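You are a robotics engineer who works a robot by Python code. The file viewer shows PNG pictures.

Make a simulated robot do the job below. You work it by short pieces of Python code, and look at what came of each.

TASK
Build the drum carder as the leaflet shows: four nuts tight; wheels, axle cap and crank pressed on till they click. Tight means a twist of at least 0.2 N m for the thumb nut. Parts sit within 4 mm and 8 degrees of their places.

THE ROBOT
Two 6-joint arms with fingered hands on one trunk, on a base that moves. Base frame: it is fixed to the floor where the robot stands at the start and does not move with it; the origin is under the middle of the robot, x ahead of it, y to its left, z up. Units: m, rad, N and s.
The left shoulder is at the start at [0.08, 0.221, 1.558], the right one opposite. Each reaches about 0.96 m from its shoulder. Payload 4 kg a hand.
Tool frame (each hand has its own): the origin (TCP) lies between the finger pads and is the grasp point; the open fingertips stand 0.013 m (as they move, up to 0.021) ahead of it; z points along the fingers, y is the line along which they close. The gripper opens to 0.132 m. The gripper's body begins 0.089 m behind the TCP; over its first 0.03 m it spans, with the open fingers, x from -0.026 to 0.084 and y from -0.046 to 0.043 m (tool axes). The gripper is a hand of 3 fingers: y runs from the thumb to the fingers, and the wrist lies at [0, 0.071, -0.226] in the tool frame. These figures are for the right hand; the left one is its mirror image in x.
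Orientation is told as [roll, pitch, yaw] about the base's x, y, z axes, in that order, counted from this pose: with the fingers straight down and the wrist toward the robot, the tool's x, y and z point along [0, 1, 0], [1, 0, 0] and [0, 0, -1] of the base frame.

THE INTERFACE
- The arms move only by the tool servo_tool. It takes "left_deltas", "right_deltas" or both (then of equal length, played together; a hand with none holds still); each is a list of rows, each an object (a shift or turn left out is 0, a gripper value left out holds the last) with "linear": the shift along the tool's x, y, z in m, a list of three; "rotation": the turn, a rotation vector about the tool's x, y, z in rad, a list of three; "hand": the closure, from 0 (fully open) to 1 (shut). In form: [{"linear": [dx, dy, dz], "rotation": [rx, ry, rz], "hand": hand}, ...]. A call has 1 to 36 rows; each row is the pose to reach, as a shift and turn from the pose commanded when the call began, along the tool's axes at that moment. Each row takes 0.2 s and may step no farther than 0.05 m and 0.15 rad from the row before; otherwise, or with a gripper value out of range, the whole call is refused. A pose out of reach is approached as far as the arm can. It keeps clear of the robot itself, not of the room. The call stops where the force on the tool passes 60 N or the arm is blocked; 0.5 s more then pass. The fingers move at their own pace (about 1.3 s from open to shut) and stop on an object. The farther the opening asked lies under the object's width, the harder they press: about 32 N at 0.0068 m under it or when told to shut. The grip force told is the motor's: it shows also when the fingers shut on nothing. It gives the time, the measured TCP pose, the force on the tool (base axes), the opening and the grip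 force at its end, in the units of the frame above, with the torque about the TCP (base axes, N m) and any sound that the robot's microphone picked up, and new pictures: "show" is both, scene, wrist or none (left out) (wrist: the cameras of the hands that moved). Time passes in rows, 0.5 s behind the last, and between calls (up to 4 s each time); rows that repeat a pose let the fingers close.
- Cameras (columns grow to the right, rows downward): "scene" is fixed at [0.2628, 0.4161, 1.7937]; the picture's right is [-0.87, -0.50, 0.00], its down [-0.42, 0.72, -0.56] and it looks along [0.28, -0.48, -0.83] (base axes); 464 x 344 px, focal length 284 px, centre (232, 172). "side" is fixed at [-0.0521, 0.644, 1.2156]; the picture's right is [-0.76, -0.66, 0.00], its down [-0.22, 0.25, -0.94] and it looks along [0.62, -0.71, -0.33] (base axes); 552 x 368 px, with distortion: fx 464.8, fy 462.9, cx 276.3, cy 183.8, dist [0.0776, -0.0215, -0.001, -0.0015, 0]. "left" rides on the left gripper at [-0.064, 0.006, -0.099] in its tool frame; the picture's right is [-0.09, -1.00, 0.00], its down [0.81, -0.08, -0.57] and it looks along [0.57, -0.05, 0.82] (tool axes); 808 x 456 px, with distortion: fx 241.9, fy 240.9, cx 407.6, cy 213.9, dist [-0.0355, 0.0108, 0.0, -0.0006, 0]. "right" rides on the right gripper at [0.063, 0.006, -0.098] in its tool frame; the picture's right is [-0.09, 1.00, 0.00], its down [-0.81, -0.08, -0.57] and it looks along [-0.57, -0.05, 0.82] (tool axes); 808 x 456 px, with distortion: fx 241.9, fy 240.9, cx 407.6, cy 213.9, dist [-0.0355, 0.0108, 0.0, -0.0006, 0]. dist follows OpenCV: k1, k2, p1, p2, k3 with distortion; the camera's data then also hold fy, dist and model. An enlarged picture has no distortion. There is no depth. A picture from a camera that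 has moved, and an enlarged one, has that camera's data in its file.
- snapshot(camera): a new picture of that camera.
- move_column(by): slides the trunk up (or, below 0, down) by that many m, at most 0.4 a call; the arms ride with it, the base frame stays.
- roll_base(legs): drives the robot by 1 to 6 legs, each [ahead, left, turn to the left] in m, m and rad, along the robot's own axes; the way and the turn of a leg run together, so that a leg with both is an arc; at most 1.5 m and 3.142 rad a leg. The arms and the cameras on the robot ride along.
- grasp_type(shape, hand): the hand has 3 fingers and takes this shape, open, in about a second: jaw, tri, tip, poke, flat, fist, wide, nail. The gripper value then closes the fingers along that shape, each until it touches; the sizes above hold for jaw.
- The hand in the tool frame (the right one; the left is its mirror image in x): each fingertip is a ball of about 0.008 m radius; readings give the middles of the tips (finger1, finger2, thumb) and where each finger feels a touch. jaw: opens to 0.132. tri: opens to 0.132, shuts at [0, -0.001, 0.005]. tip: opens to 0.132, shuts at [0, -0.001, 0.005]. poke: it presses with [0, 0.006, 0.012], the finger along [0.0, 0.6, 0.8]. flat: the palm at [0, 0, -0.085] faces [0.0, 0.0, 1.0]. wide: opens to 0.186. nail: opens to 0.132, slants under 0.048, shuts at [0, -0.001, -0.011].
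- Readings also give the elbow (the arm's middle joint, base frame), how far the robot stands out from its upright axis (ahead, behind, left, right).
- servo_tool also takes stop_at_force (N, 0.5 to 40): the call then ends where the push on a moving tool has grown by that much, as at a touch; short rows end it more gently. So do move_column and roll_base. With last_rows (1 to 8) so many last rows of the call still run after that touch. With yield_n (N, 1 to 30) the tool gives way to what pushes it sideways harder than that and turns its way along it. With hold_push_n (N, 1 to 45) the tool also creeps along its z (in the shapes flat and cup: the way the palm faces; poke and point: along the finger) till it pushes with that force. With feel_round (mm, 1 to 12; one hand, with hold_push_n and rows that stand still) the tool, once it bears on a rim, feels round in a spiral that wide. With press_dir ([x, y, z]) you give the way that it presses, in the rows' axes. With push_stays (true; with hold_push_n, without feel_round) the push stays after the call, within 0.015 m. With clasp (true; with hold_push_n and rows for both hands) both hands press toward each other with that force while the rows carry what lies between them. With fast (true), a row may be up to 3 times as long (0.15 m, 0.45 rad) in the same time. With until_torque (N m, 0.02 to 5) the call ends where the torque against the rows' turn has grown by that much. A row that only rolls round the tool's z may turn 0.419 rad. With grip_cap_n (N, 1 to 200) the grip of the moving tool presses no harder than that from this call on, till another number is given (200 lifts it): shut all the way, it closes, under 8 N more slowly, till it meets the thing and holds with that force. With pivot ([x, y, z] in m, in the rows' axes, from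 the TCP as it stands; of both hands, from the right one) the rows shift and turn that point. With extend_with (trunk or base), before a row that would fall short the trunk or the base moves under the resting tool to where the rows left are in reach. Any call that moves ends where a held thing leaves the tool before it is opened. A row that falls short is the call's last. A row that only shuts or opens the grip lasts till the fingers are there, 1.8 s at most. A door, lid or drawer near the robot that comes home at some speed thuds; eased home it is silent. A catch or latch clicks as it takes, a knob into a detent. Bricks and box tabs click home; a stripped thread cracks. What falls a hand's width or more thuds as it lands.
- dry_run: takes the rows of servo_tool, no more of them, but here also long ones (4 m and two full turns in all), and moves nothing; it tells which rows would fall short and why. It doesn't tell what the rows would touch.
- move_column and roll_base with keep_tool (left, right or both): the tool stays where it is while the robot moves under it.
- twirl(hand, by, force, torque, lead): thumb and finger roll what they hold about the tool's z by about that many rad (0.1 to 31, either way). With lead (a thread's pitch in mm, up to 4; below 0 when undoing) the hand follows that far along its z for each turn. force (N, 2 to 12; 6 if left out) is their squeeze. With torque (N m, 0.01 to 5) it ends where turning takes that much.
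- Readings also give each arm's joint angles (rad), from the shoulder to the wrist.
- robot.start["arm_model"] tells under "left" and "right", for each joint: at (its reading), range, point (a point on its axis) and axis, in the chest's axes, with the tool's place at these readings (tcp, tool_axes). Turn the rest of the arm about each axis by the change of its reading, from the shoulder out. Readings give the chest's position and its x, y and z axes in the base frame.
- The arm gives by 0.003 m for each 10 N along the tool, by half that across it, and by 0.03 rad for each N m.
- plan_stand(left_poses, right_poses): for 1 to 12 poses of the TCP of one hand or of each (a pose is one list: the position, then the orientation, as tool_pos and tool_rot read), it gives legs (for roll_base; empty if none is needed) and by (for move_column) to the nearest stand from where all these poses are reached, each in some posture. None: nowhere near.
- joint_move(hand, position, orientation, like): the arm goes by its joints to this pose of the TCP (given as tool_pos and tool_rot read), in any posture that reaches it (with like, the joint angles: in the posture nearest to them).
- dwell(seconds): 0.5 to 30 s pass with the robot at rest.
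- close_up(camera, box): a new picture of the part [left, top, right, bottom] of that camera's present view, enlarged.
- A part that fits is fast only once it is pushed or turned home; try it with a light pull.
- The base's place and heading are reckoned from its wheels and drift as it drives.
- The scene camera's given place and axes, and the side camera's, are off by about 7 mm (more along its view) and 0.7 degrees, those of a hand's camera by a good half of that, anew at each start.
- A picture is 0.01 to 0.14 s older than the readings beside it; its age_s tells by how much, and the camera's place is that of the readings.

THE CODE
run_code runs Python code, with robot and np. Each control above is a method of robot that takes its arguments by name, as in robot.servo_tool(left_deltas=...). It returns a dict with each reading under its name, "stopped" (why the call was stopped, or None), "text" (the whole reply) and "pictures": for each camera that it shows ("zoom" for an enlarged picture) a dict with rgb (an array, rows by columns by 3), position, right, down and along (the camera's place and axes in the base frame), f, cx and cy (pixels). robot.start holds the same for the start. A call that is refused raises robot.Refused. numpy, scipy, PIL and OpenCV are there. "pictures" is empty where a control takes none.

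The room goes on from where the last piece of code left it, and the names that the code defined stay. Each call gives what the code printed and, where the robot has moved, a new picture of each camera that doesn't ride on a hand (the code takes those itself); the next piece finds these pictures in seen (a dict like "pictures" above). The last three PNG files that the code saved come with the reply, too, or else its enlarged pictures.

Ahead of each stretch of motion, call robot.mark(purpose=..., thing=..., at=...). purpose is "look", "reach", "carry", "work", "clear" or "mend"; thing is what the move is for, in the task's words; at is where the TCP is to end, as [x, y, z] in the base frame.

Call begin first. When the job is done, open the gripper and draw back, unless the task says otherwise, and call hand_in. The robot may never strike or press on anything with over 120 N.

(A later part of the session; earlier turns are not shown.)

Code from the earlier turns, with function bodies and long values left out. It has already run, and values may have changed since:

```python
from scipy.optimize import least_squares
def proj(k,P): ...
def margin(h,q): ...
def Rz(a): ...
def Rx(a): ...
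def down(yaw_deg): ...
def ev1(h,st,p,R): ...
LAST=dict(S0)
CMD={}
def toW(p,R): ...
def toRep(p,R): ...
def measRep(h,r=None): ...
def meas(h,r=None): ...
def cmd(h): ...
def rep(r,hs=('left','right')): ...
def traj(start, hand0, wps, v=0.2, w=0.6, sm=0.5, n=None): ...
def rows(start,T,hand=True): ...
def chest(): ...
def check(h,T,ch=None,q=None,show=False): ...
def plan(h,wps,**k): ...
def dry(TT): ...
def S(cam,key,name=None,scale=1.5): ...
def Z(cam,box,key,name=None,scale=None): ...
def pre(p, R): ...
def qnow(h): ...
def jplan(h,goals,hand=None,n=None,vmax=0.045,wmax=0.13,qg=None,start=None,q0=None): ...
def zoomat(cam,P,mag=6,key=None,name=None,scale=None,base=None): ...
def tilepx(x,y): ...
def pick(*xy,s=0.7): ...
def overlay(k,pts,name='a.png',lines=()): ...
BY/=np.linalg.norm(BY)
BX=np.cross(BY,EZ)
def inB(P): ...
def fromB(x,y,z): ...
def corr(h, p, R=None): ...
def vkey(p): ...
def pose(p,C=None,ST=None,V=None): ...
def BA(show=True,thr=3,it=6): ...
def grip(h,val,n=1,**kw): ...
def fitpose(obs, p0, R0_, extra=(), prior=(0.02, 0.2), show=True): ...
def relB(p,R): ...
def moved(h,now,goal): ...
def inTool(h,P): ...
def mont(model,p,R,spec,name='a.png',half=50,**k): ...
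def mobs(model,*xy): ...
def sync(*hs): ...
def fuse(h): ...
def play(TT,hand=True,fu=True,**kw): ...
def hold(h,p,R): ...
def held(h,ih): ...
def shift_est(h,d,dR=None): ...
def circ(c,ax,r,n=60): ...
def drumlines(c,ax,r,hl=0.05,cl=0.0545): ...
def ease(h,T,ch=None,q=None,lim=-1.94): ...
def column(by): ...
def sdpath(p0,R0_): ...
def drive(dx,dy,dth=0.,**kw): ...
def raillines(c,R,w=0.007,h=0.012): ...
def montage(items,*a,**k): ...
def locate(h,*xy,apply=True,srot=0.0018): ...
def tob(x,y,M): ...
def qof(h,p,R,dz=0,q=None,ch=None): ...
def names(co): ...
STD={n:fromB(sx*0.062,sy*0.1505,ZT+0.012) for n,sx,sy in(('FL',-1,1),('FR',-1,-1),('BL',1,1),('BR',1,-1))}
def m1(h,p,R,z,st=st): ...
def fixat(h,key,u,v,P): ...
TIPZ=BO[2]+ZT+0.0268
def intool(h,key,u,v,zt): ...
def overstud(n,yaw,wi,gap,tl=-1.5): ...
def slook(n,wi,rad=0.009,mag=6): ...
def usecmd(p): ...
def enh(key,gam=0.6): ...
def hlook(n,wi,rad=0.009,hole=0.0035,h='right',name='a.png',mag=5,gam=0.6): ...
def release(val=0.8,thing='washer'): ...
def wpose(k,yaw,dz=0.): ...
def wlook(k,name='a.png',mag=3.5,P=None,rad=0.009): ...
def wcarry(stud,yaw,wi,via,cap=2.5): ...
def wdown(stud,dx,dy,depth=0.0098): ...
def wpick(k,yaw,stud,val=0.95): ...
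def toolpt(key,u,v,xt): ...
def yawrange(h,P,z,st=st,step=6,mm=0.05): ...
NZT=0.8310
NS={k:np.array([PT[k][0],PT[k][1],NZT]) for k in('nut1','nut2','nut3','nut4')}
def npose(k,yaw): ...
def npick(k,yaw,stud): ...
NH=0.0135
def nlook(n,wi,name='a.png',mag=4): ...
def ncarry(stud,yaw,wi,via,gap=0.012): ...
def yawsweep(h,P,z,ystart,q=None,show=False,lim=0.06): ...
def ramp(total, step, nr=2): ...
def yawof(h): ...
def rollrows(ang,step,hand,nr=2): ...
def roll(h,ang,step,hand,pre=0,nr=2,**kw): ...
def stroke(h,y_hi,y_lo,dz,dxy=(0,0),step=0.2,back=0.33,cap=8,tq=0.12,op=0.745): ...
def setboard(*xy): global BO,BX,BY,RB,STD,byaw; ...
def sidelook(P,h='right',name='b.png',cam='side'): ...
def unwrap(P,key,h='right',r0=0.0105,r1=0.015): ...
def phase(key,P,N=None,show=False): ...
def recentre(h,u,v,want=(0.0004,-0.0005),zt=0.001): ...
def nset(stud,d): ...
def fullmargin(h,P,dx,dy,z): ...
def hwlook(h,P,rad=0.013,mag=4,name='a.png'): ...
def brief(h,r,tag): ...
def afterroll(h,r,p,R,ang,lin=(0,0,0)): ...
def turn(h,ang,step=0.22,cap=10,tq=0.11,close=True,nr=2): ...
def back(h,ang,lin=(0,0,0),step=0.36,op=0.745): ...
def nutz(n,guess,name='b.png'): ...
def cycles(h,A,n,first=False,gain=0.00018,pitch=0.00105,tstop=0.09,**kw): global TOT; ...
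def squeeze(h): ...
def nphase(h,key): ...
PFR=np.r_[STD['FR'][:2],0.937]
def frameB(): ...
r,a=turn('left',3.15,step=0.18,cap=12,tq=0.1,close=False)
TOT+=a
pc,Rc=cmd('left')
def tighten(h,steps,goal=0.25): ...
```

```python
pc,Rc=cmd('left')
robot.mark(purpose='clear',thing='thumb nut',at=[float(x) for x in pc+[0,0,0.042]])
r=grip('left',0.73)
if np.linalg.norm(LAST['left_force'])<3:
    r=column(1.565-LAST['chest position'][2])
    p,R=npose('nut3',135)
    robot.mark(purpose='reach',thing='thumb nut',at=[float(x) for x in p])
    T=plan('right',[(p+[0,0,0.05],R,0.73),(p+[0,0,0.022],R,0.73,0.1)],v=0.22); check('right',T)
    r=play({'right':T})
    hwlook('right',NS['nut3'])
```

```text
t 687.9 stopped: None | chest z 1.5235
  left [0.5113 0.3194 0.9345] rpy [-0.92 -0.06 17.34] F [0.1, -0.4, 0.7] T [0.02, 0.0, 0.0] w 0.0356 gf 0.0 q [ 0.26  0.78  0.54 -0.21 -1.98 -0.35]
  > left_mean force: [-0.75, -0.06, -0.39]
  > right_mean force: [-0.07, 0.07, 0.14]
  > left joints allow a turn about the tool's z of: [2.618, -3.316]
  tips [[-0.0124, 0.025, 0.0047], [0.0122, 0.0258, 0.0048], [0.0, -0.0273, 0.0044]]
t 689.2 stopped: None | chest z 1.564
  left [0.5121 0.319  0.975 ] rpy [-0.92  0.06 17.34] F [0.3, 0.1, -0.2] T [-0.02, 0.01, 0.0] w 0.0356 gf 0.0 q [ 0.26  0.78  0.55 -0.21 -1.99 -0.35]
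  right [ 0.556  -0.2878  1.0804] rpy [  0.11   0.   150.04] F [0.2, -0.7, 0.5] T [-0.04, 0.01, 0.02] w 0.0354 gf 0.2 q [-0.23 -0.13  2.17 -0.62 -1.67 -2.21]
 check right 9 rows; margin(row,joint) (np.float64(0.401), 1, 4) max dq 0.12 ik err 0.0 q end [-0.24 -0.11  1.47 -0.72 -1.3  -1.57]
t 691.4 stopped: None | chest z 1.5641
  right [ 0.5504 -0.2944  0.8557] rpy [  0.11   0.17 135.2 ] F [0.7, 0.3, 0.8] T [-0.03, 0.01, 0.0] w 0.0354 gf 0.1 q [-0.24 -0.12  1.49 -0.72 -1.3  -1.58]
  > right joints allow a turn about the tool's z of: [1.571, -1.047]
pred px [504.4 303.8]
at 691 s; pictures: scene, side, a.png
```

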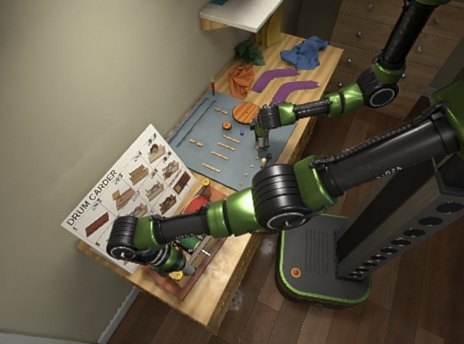

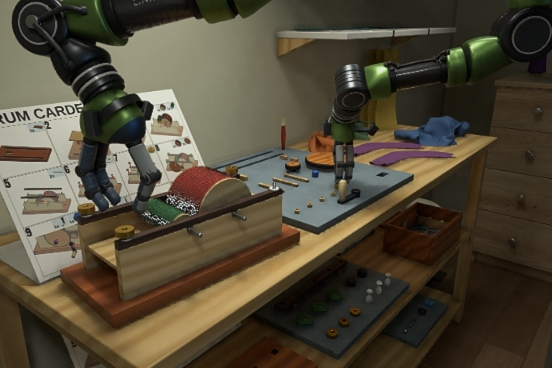

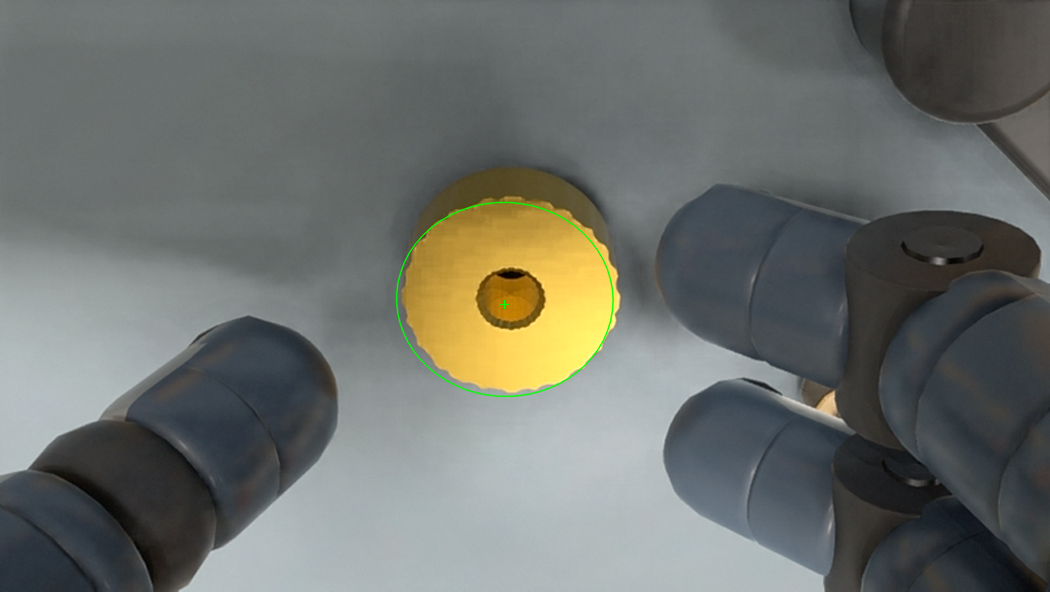

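```python
fixat('right','hw',510.5,299,NS['nut3'])
npick('nut3',135,'FR')
```

```text
shift est mm [ 1.  -0.1  0. ]
t 693.2 stopped: None | chest z 1.5641
  right [ 0.5508 -0.2939  0.8327] rpy [  0.11   0.17 135.2 ] F [-0.7, 0.3, 1.5] T [0.02, -0.02, 0.02] w 0.0354 gf 0.0 q [-0.25 -0.09  1.4  -0.73 -1.25 -1.53]
  > right_touch: [-, -, [-0.0019, -0.028, 0.0145]]
  > right joints allow a turn about the tool's z of: [4.887, -1.047]
t 694.7 stopped: None | chest z 1.5641
  right [ 0.5505 -0.2939  0.8326] rpy [  0.11   0.06 135.2 ] F [0.9, 1.0, 0.8] T [0.01, -0.05, 0.0] w 0.0196 gf 7.2 q [-0.25 -0.09  1.4  -0.73 -1.25 -1.53]
  > left_mean force: [-0.03, -0.03, -0.03]
  > right_mean force: [0.05, -0.05, 0.96]
  > right_touch: [[0.0078, 0.014, 0.005], [-0.0077, 0.0133, 0.0065], [0.001, -0.0105, 0.0044]]
  > right joints allow a turn about the tool's z of: [4.887, -1.047]
[[0.0116, 0.0189, 0.0052], [-0.0119, 0.0168, 0.0049], [0.0008, -0.0171, 0.0028]]
t 695.9 stopped: None | chest z 1.5641
  right [ 0.5508 -0.2943  0.8454] rpy [  0.11   0.17 135.2 ] F [-0.3, 0.7, -0.9] T [-0.04, 0.0, -0.01] w 0.0196 gf 8.7 q [-0.25 -0.11  1.45 -0.72 -1.28 -1.56]
  > right_touch: [[0.0084, 0.014, 0.0055], [-0.0076, 0.0115, 0.0048], [0.001, -0.01, 0.0035]]
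  > right joints allow a turn about the tool's z of: [4.887, -1.047]
[[0.012, 0.0174, 0.0054], [-0.0119, 0.0168, 0.0049], [-0.0004, -0.0169, 0.0049]] zt 0.0010999999999967702
pred px [535.437  289.2729]
at 696 s; pictures: scene, side, a.png, b.png
```

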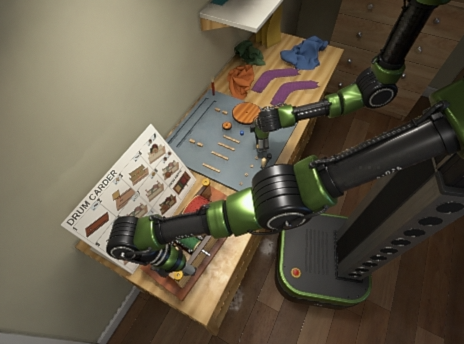

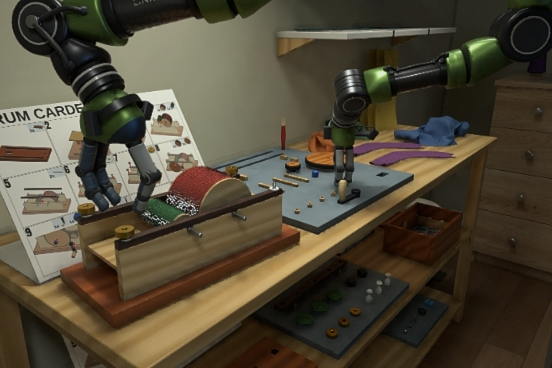

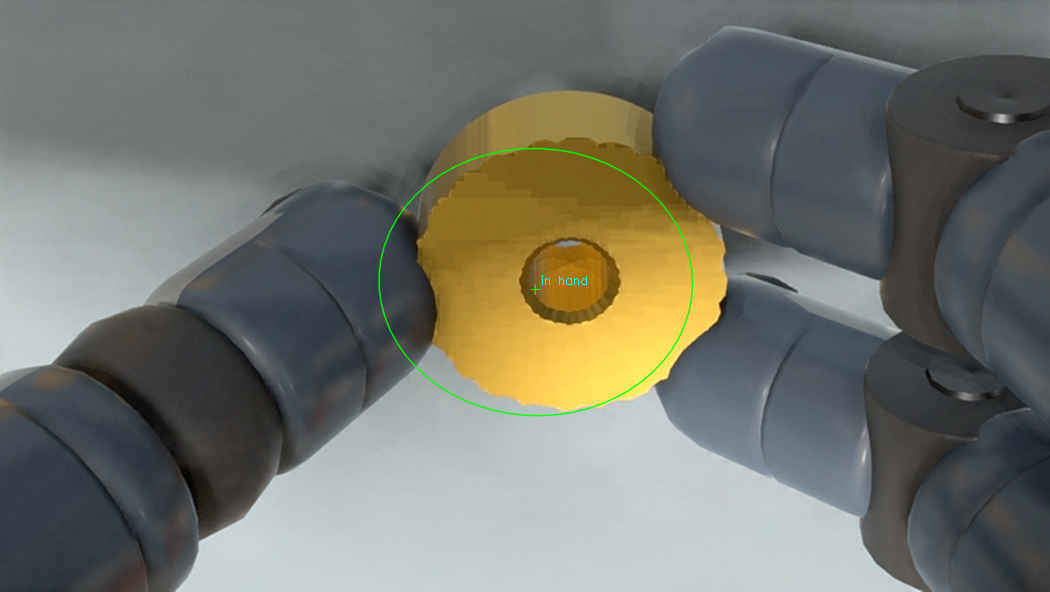

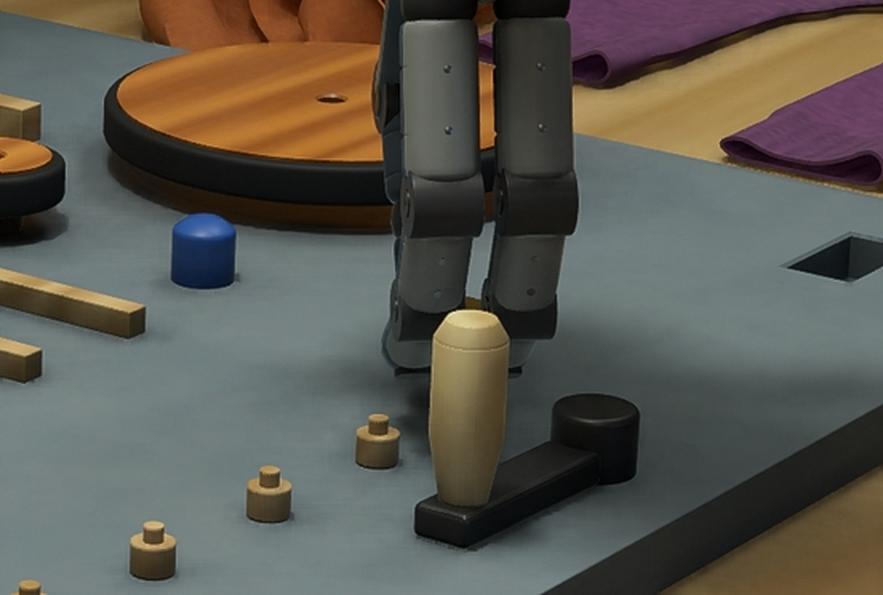

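```python
wi=intool('right','hw',570,281,0.002); print(wi)
pc,Rc=cmd('right')
via=[(pc+[-0.002,0.01,0.06],down(145),None),(np.array([0.503,-0.04,0.985]),down(215),None)]
ncarry('FR',226,wi,via)
```

```text
[0.     0.0011 0.002 ]
 check right 16 rows; margin(row,joint) (np.float64(0.207), 14, 5) max dq 0.12 ik err 0.0 q end [-0.72  0.18  1.44 -0.22 -0.96 -2.79]
t 700.3 stopped: None | chest z 1.5632
  right [0.4949 0.0211 0.9592] rpy [   0.11   -0.17 -134.09] F [-0.5, -0.8, 0.0] T [0.02, 0.05, -0.02] w 0.0196 gf 9.6 q [-0.73  0.18  1.46 -0.22 -0.97 -2.79]
  > right_touch: [[0.0079, 0.0135, 0.0044], [-0.008, 0.0121, 0.0045], [0.0012, -0.0095, 0.0041]]
  > right joints allow a turn about the tool's z of: [2.269, 0.0]
[[0.012, 0.0174, 0.0054], [-0.0119, 0.0168, 0.0049], [-0.0004, -0.0169, 0.0049]]
W [629.4 433.8] foot [629.4 259.4] corners [array([764.9, 206.5]), array([678.1, 120.1])]
side W [556.8 278.8] tip [557.2 434.9]
at 700 s; pictures: scene, side, a.png, b.png
```

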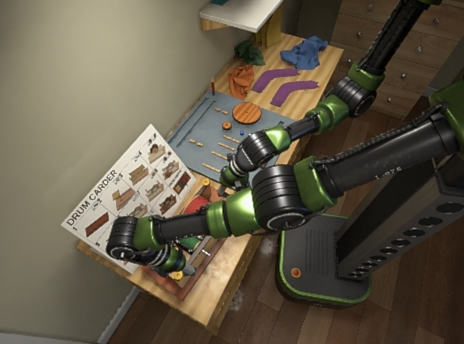

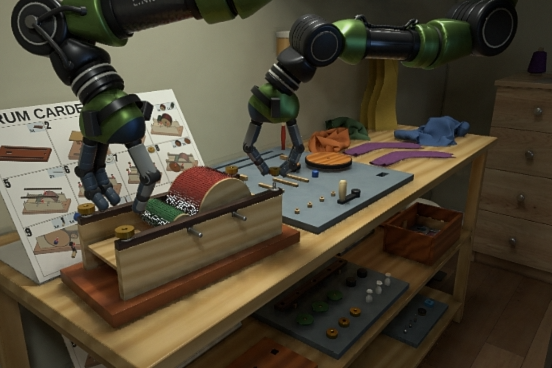

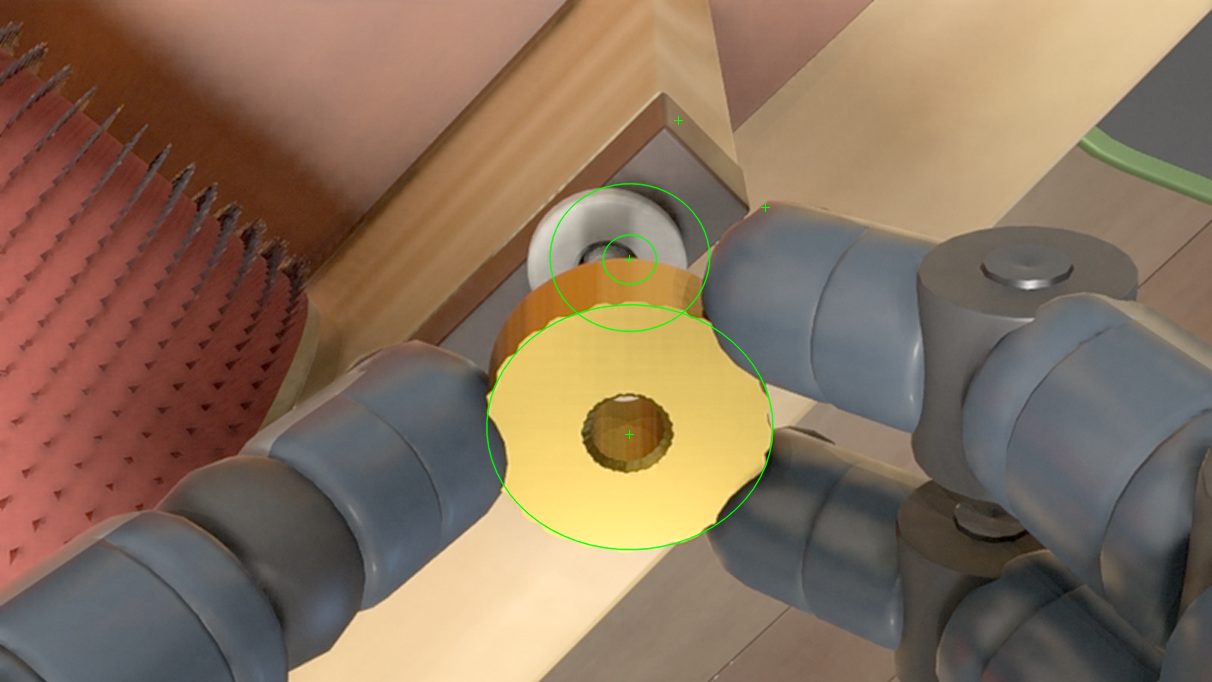

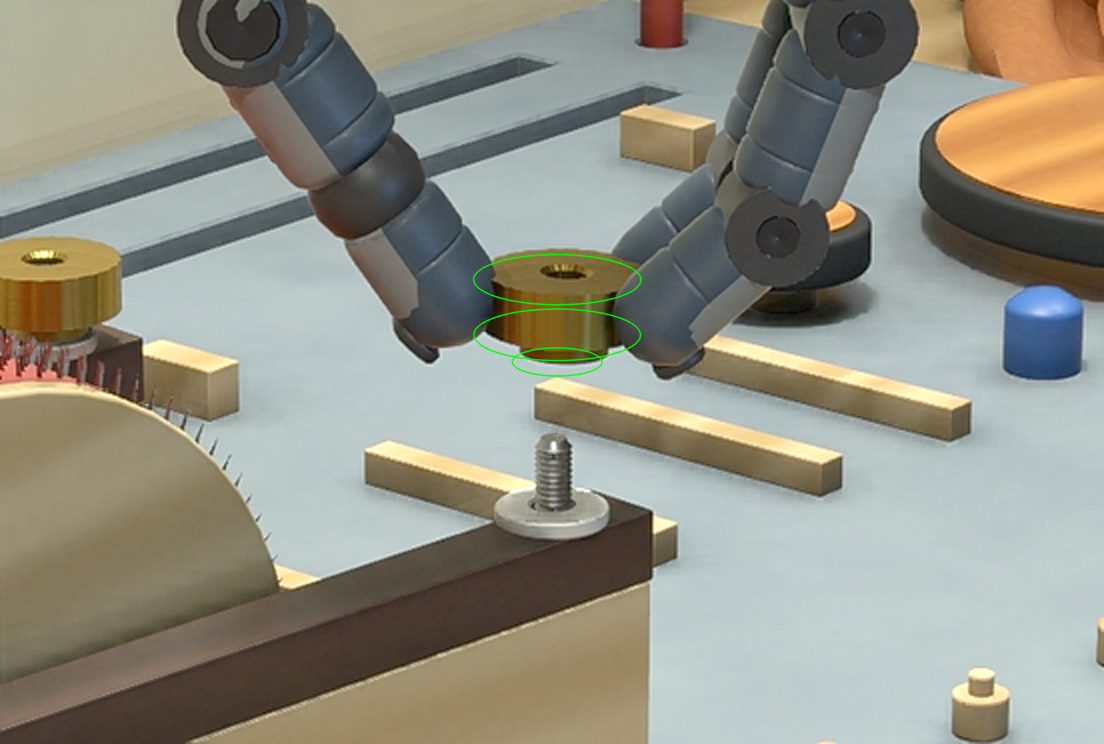

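```python
pc,Rc=cmd('right'); W=pc+Rc@wi; foot=STD['FR']+[0,0,0.0023]; tip=np.r_[STD['FR'][:2],TIPZ]
cs=[STD['FR']-0.0145*BY+s*0.007*BX for s in(-1,1)]
def f(x):
    d=x[:3]; e=np.r_[x[3:5],0]   # d: hand error, e: stud error
    return np.r_[proj('sw',W+d)-[567,271.5],proj('sw',tip+e)-[553.5,435],proj('hw',foot+e-d)-[609.5,264],(proj('hw',cs[0]+e-d)-[748,213])*0.5,(proj('hw',cs[1]+e-d)-[665,124])*0.5,e[:2]/0.001]
s=least_squares(f,np.zeros(5),x_scale=0.001); print((s.x*1000).round(1),s.fun.round(1))
d=s.x[3:5]-s.x[:2]; print('move',d*1000)
robot.mark(purpose='carry',thing='thumb nut',at=[float(x) for x in np.r_[STD['FR'][:2],0.94]])
nset('FR',d)
```

```text
[-0.5 -1.7  0.9  0.4  0.3] [-0.3  0.2  0.4 -0.1  1.9 -0.1 -1.1 -0.8 -3.   0.9  0.4  0.3]
move [0.9157 2.0522]
 check right 8 rows; margin(row,joint) (np.float64(0.21), 1, 5) max dq 0.03 ik err 0.0 q end [-0.72  0.2   1.36 -0.23 -0.89 -2.78]
t 702.8 stopped: stopped in row 8 (right hand): the force on the tool changed by as much as was asked; the commanded pose now lies on the row's line, as far along as the tool got | chest z 1.5631
  right [0.4925 0.0228 0.9379] rpy [   0.11   -0.29 -134.09] F [-1.5, 0.0, 0.9] T [-0.03, 0.02, 0.0] w 0.0196 gf 10.1 q [-0.73  0.19  1.38 -0.24 -0.91 -2.77]
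  > right_touch: [[0.0079, 0.0127, 0.0049], [-0.0081, 0.0122, 0.0047], [0.0016, -0.0106, 0.0037]]
  > right joints allow a turn about the tool's z of: [5.934, 0.0]
  > stopped in row 8 (right hand): the force on the tool changed by as much as was asked; the commanded pose now lies on the row's line, as far along as the tool got
  (on line) [0.4945 0.0239 0.9379]
went down 21.02019441657643
at 703 s; pictures: scene, side, b.png
```

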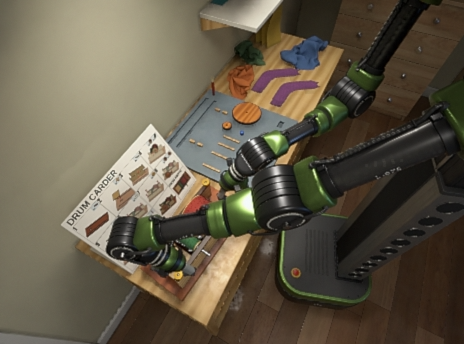

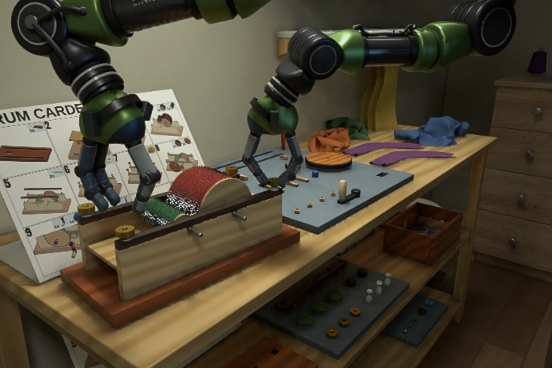

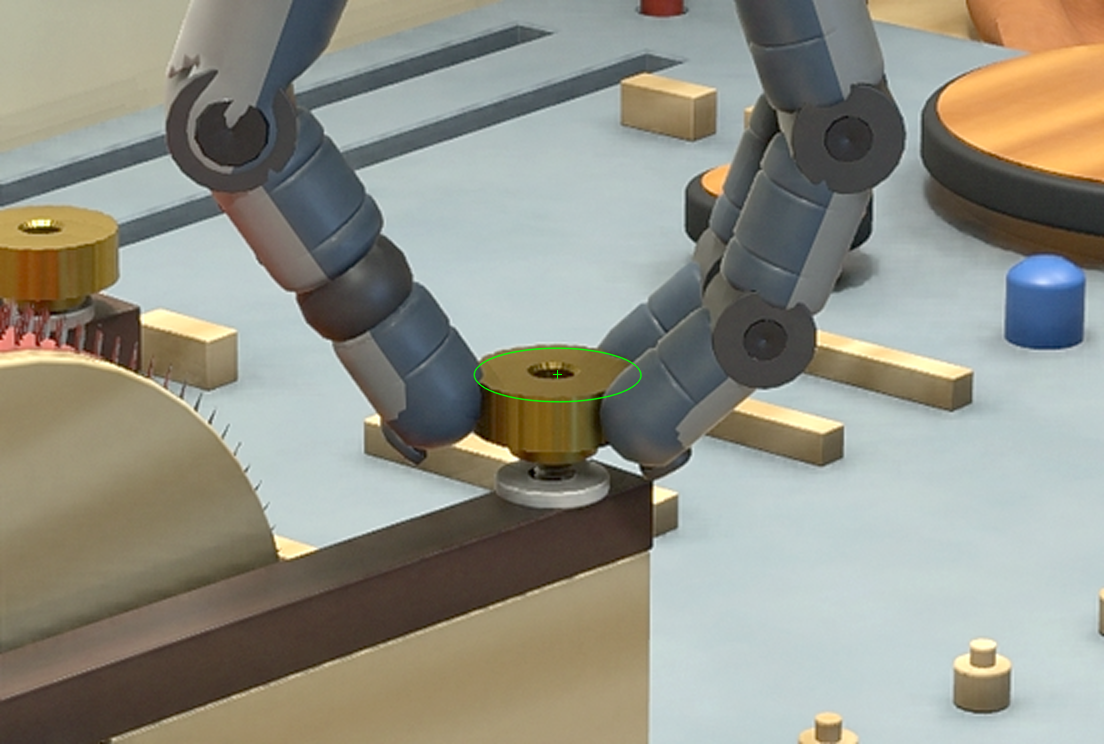

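```python
pc,Rc=cmd('right')
robot.mark(purpose='work',thing='thumb nut',at=[float(x) for x in pc])
p,R=CMD['right']; lin=[0,0.0007,0.0004]
rw=[dict(w,linear=lin) for w in rollrows(5.75,0.22,1.0,2)]
r=robot.servo_tool(right_deltas=rw,stop_at_force=12,grip_cap_n=12,until_torque=0.1); a=afterroll('right',r,p,R,5.75,lin); brief('right',r,'turn %.2f'%a); TOT=a
pc,Rc=cmd('right'); print(pc,yawof('right')); hwlook('right',pc+Rc@np.array([0,-0.0005,0.002])); nutz('FR',0.9360)
```

```text
turn 5.75 t 709.2 F [-0.6, 1.1, -0.4] Tz 0.01 gf 11.7 tips y [ 16.7  16.  -16.5] err [-1.5 -0.9 -0.1] 
[0.494  0.0234 0.9375] -103.46576657713223
pred px [540.5 299. ]
side pred [557.2 370.7] px/mm [-0.  6.]
at 709 s; pictures: scene, side, a.png, b.png
```

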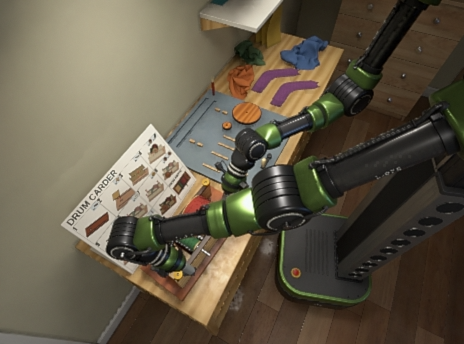

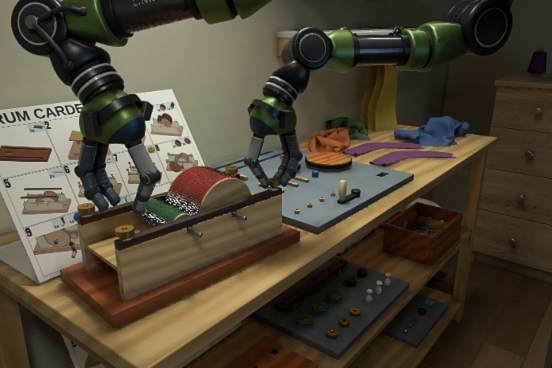

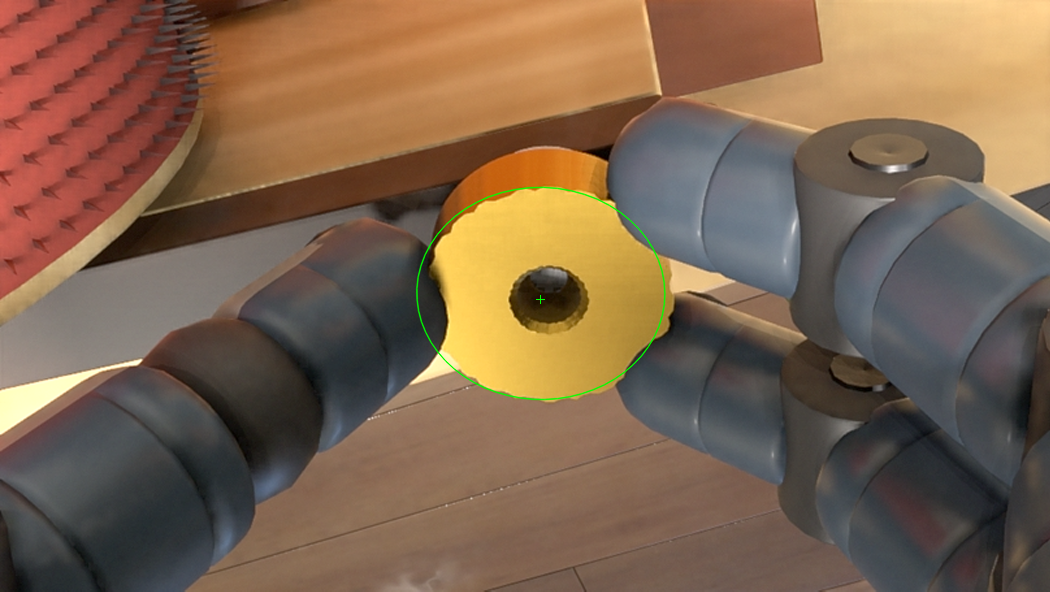

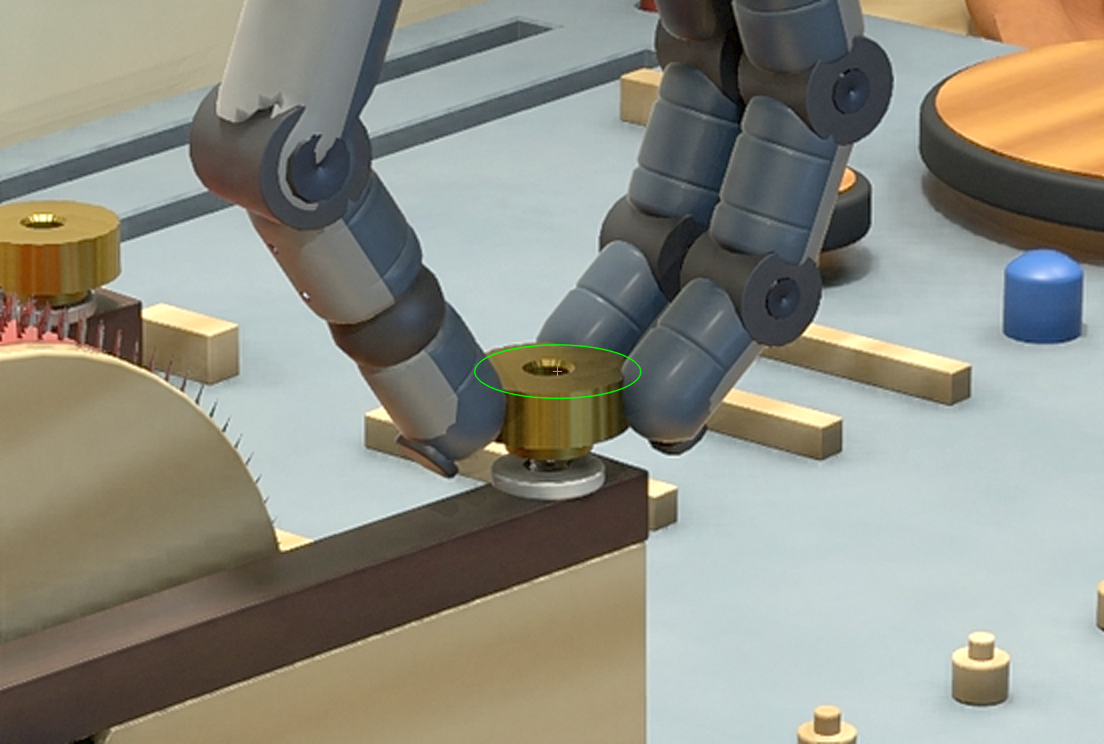

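```python
r=cycles('right',5.75,4,pitch=0.00095,tq=0.1,cap=12)
pc,Rc=cmd('right'); print(pc,yawof('right')); hwlook('right',pc+Rc@np.array([0,-0.0005,0.002])); nutz('FR',0.9326)
```

```text
back -5.75 t 714.4 F [0.3, 0.8, 0.1] Tz 0.01 gf 0.1 tips y [ 23.8  24.3 -26.1] err [-0.4 -0.6  0.8] 
turn 5.75 t 721.5 F [-0.9, 0.7, -0.3] Tz 0.01 gf 11.6 tips y [ 16.5  14.8 -17. ] err [-0.5  0.5 -0. ] 
back -5.75 t 726.7 F [0.2, -1.0, -0.3] Tz -0.02 gf 0.0 tips y [ 25.9  24.9 -25.9] err [-1.1 -0.1 -0.2] 
turn 5.75 t 734.6 F [-0.8, 1.7, 0.2] Tz 0.0 gf 7.8 tips y [ 17.1  15.8 -17.9] err [-1.3  0.5  0.4] 
back -5.75 t 740.7 F [-0.4, -0.6, 0.0] Tz 0.0 gf 0.1 tips y [ 25.7  25.1 -26. ] err [-2.5  0.6 -0.1] 
turn 5.75 t 747.7 F [-1.8, 0.6, 0.0] Tz 0.01 gf 8.6 tips y [ 17.4  15.8 -18. ] err [-1.3 -1.3 -0.9] 
back -5.75 t 752.9 F [0.6, 0.1, 0.4] Tz 0.02 gf 0.1 tips y [ 25.3  25.1 -26.1] err [-0.9 -1.4 -0. ] 
turn 3.61 t 758.4 F [-1.0, -0.2, -0.4] Tz 0.03 gf 11.9 tips y [ 14.7  16.8 -18.3] err [-4.4 -0.3 -1.3] stopped in row 20 (right hand): the torque grew by the amount asked; the commanded pose is now the measured one
total 26.61
[0.494  0.0234 0.934 ] 19.059442842243243
pred px [519.6 295.6]
side pred [557.1 373.2] px/mm [-0.   6.1]
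at 758 s; pictures: scene, side, a.png, b.png
```

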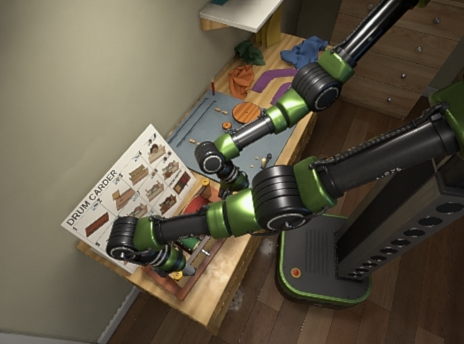

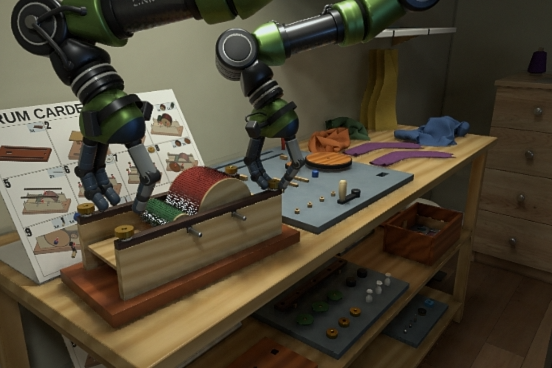

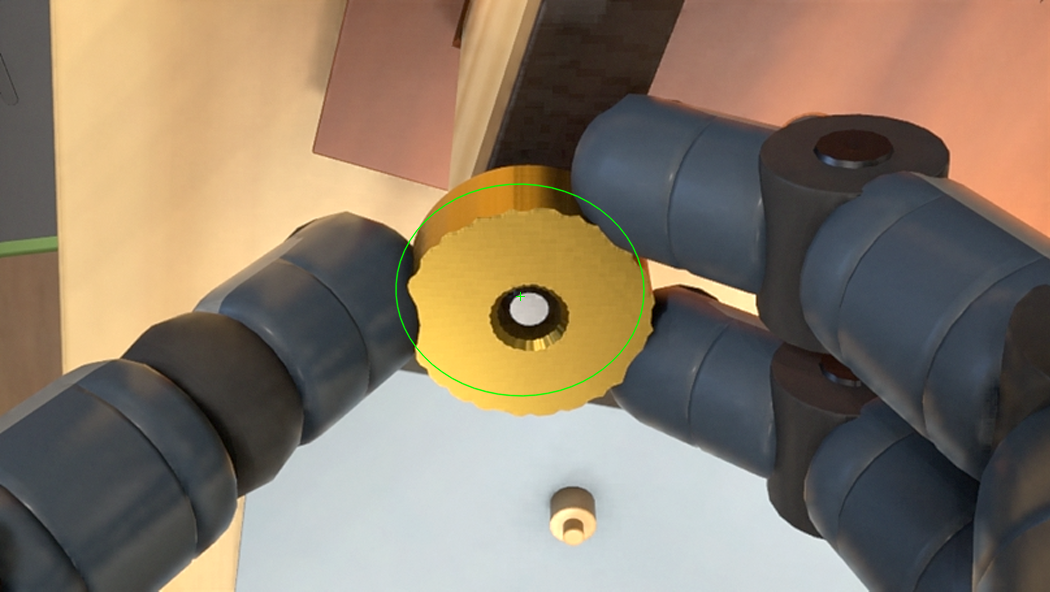

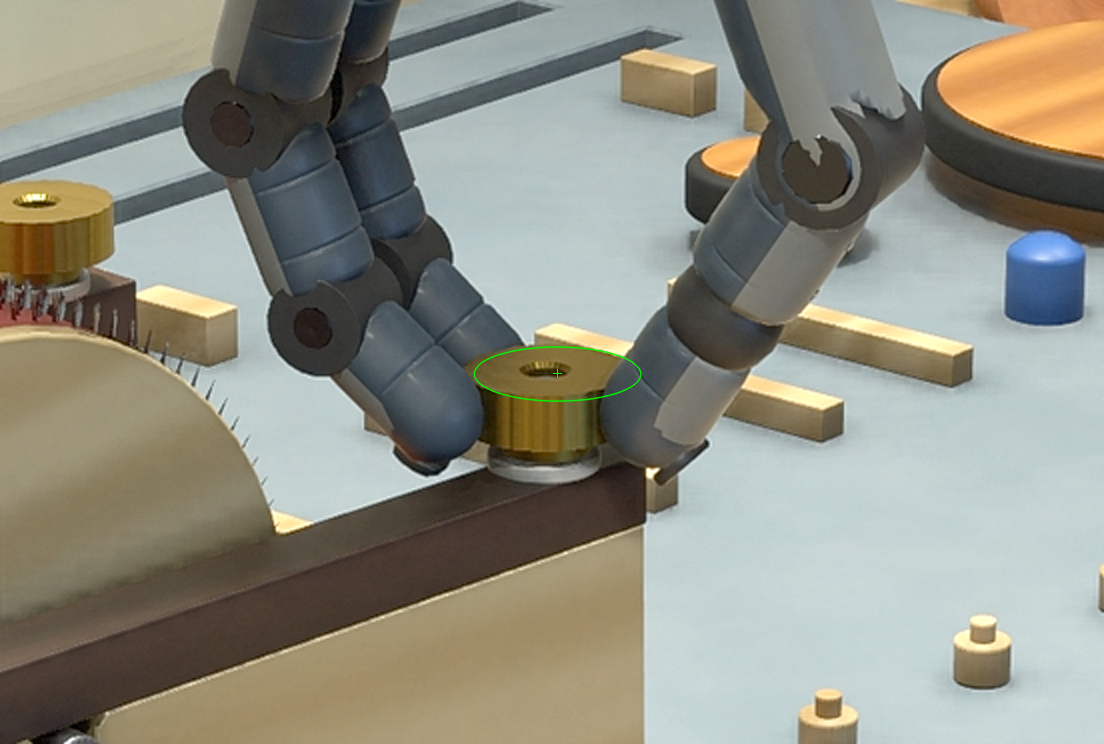

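```python
c=intool('right','hw',529,317,0.0015); print(c)
pc,Rc=cmd('right'); p=pc+Rc@np.array([-0.0028,0.0008,0])
r=play({'right':[(pc,Rc,0.745),(p,Rc,0.745),(p,Rc,0.745)]},fu=False)
pc,Rc=cmd('right'); hwlook('right',pc+Rc@np.array([0,-0.0005,0.0015]))
```

```text
[-0.0024  0.0003  0.0015]
t 760.0 stopped: None | chest z 1.5624
  right [0.4936 0.0199 0.9331] rpy [-0.63  0.23 19.23] F [0.5, 0.5, 0.1] T [-0.02, 0.01, 0.0] w 0.0342 gf 0.1 q [-0.61  0.62  0.7   0.41 -1.9   0.66]
  > right joints allow a turn about the tool's z of: [2.269, -3.665]
pred px [524.8 318.6]
at 760 s; pictures: scene, side, a.png
```

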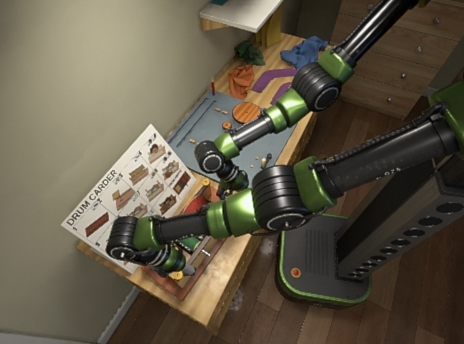

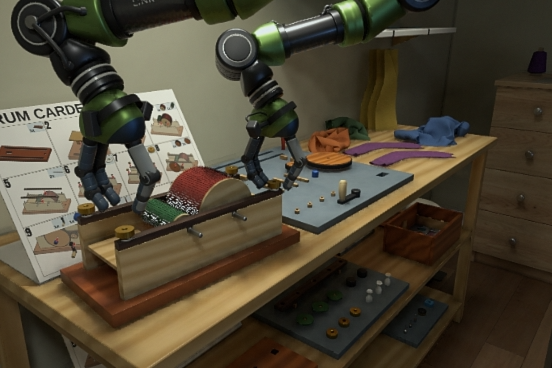

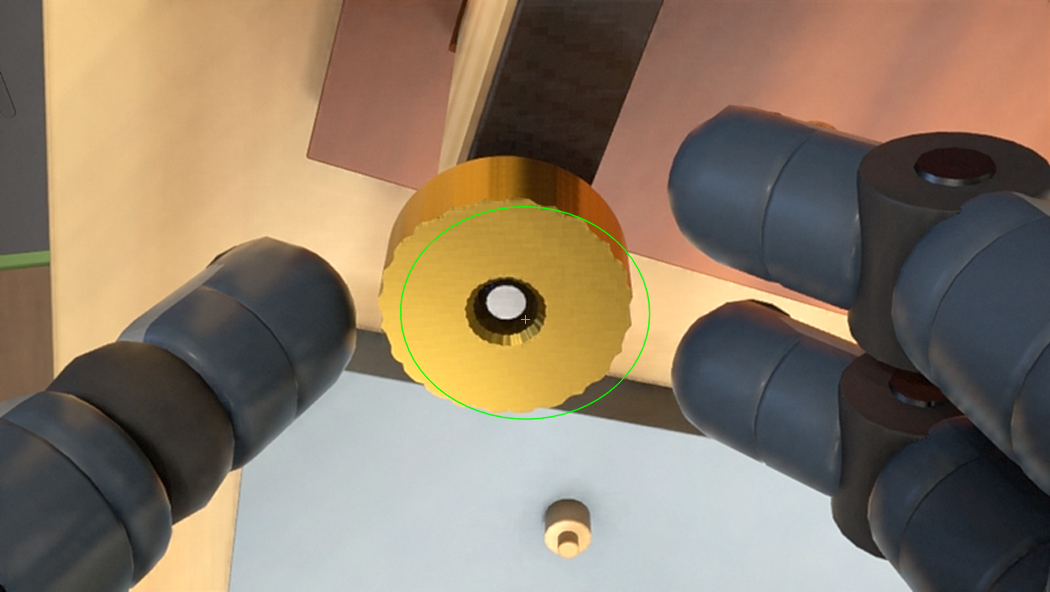

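```python
c=intool('right','hw',506,311,0.0015); print(c)
pc,Rc=cmd('right'); p=pc+Rc@np.array([c[0]-0.0009,c[1]+0.0002,0])
r=play({'right':[(p,Rc,0.745),(p,Rc,1.0),(p,Rc,1.0),(p,Rc,1.0)]},fu=False,grip_cap_n=200); print(LAST['right_fingertips'])
nphase('right','t_')
tighten('right',[0.2,0.14,0.14,0.12]); nutz('FR',0.9326)
```

```text
[ 0.0011 -0.0024  0.0015]
t 762.0 stopped: None | chest z 1.5628
  right [0.4908 0.0164 0.9329] rpy [-0.86  0.23 19.12] F [-0.4, -3.9, 0.5] T [0.04, -0.03, 0.04] w 0.0185 gf 32.0 q [-0.61  0.6   0.73  0.41 -1.91  0.66]
  > left_mean force: [0.27, -0.25, -0.11]
  > right_mean force: [-0.44, -2.34, -0.12]
  > right_touch: [[0.0097, 0.0147, 0.0046], [-0.0064, 0.009, 0.0036], [0.0019, -0.0103, 0.0029]]
  > right joints allow a turn about the tool's z of: [2.269, -3.665]
[[0.0112, 0.0188, 0.0045], [-0.0125, 0.0113, 0.0041], [0.0002, -0.0152, 0.0041]]
   phase (24, np.float64(-6.14), np.float64(0.11), array([0.2, 3. ]))
turn 0.20 t 763.2 F [-1.2, -5.0, -0.3] Tz 0.13 gf 31.9 tips y [ 18.8  10.1 -15.2] err [-3.1 -4.  -1. ] 
   phase (24, np.float64(5.59), np.float64(0.12), array([0.4, 3.5]))
[0.13] yaw 7.600288331169225
pred px [525.4 294.3]
side pred [557.1 373.2] px/mm [-0.   6.1]
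at 763 s; pictures: scene, side, a.png, b.png
```

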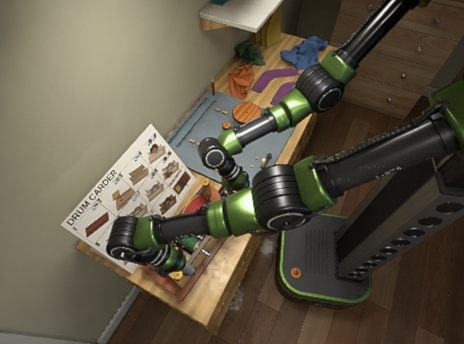

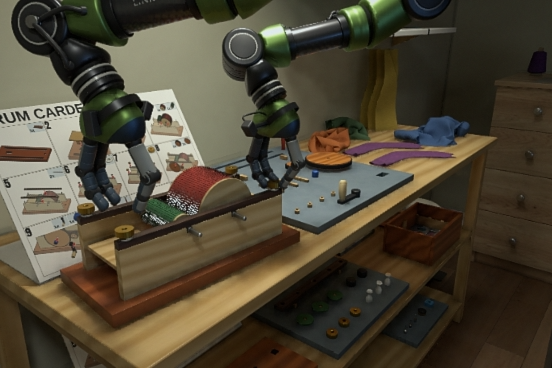

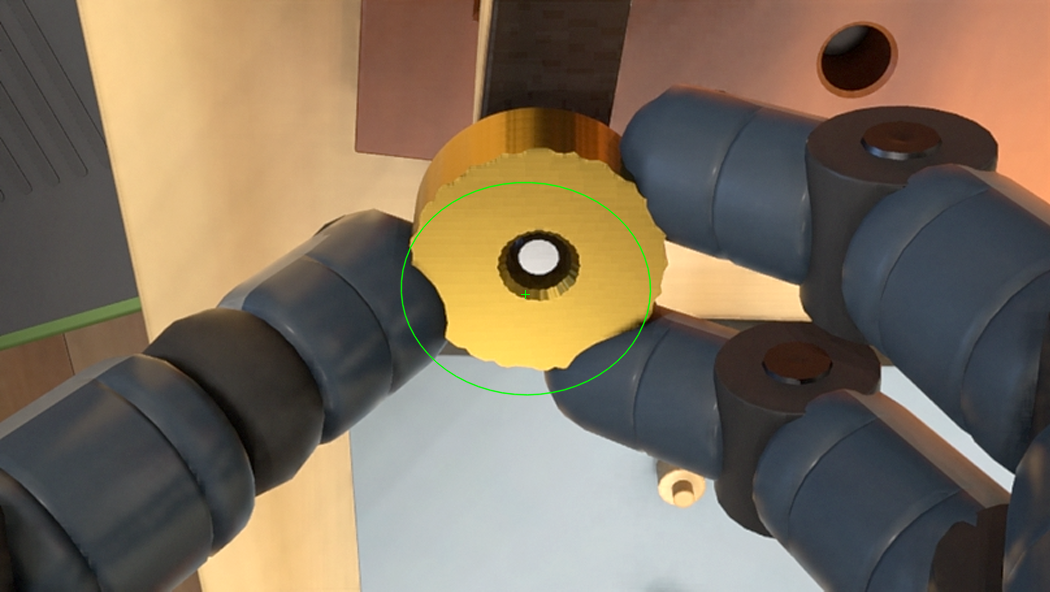

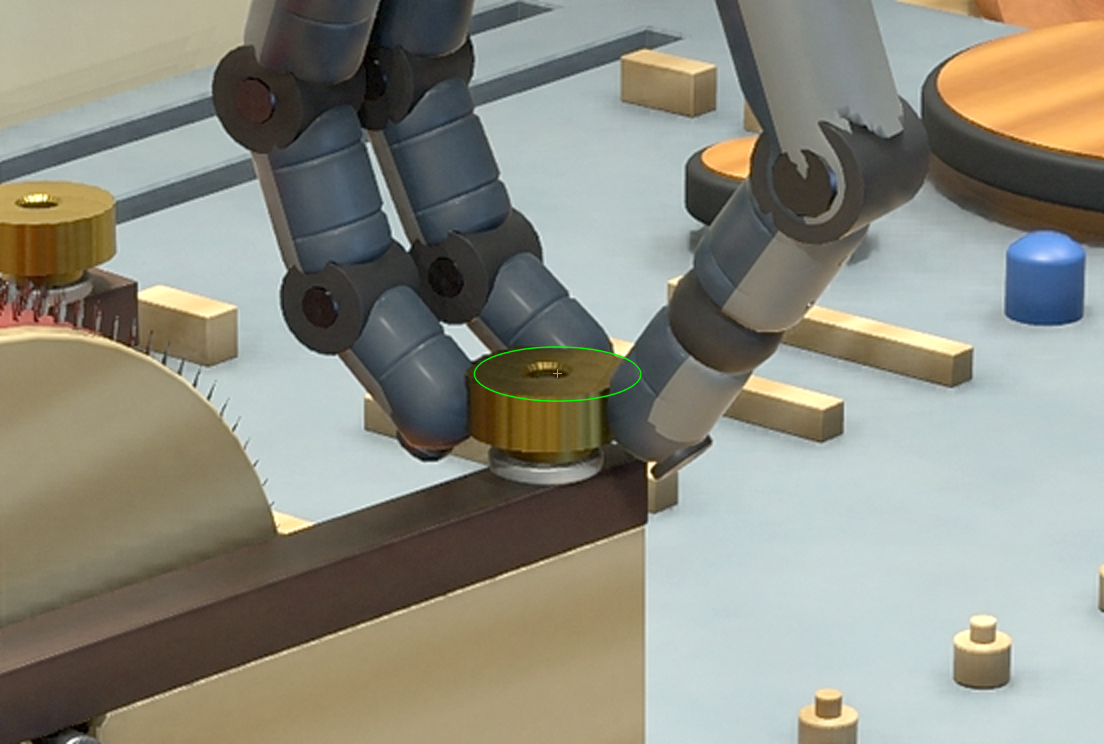

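```python
robot.mark(purpose='mend',thing='thumb nut',at=[float(x) for x in cmd('right')[0]])
r=back('right',0.2,lin=Rz(-0.2)@np.array([0.0009,0,0]),step=0.2)
pc,Rc=cmd('right'); hwlook('right',pc+Rc@np.array([0,-0.0005,0.0015]))
```

```text
back -0.20 t 766.5 F [0.3, 0.3, -0.4] Tz 0.02 gf 0.1 tips y [ 25.5  23.9 -26.3] err [-2.9 -2.   0.2] 
pred px [519.2 308.1]
at 767 s; pictures: scene, side, a.png
```

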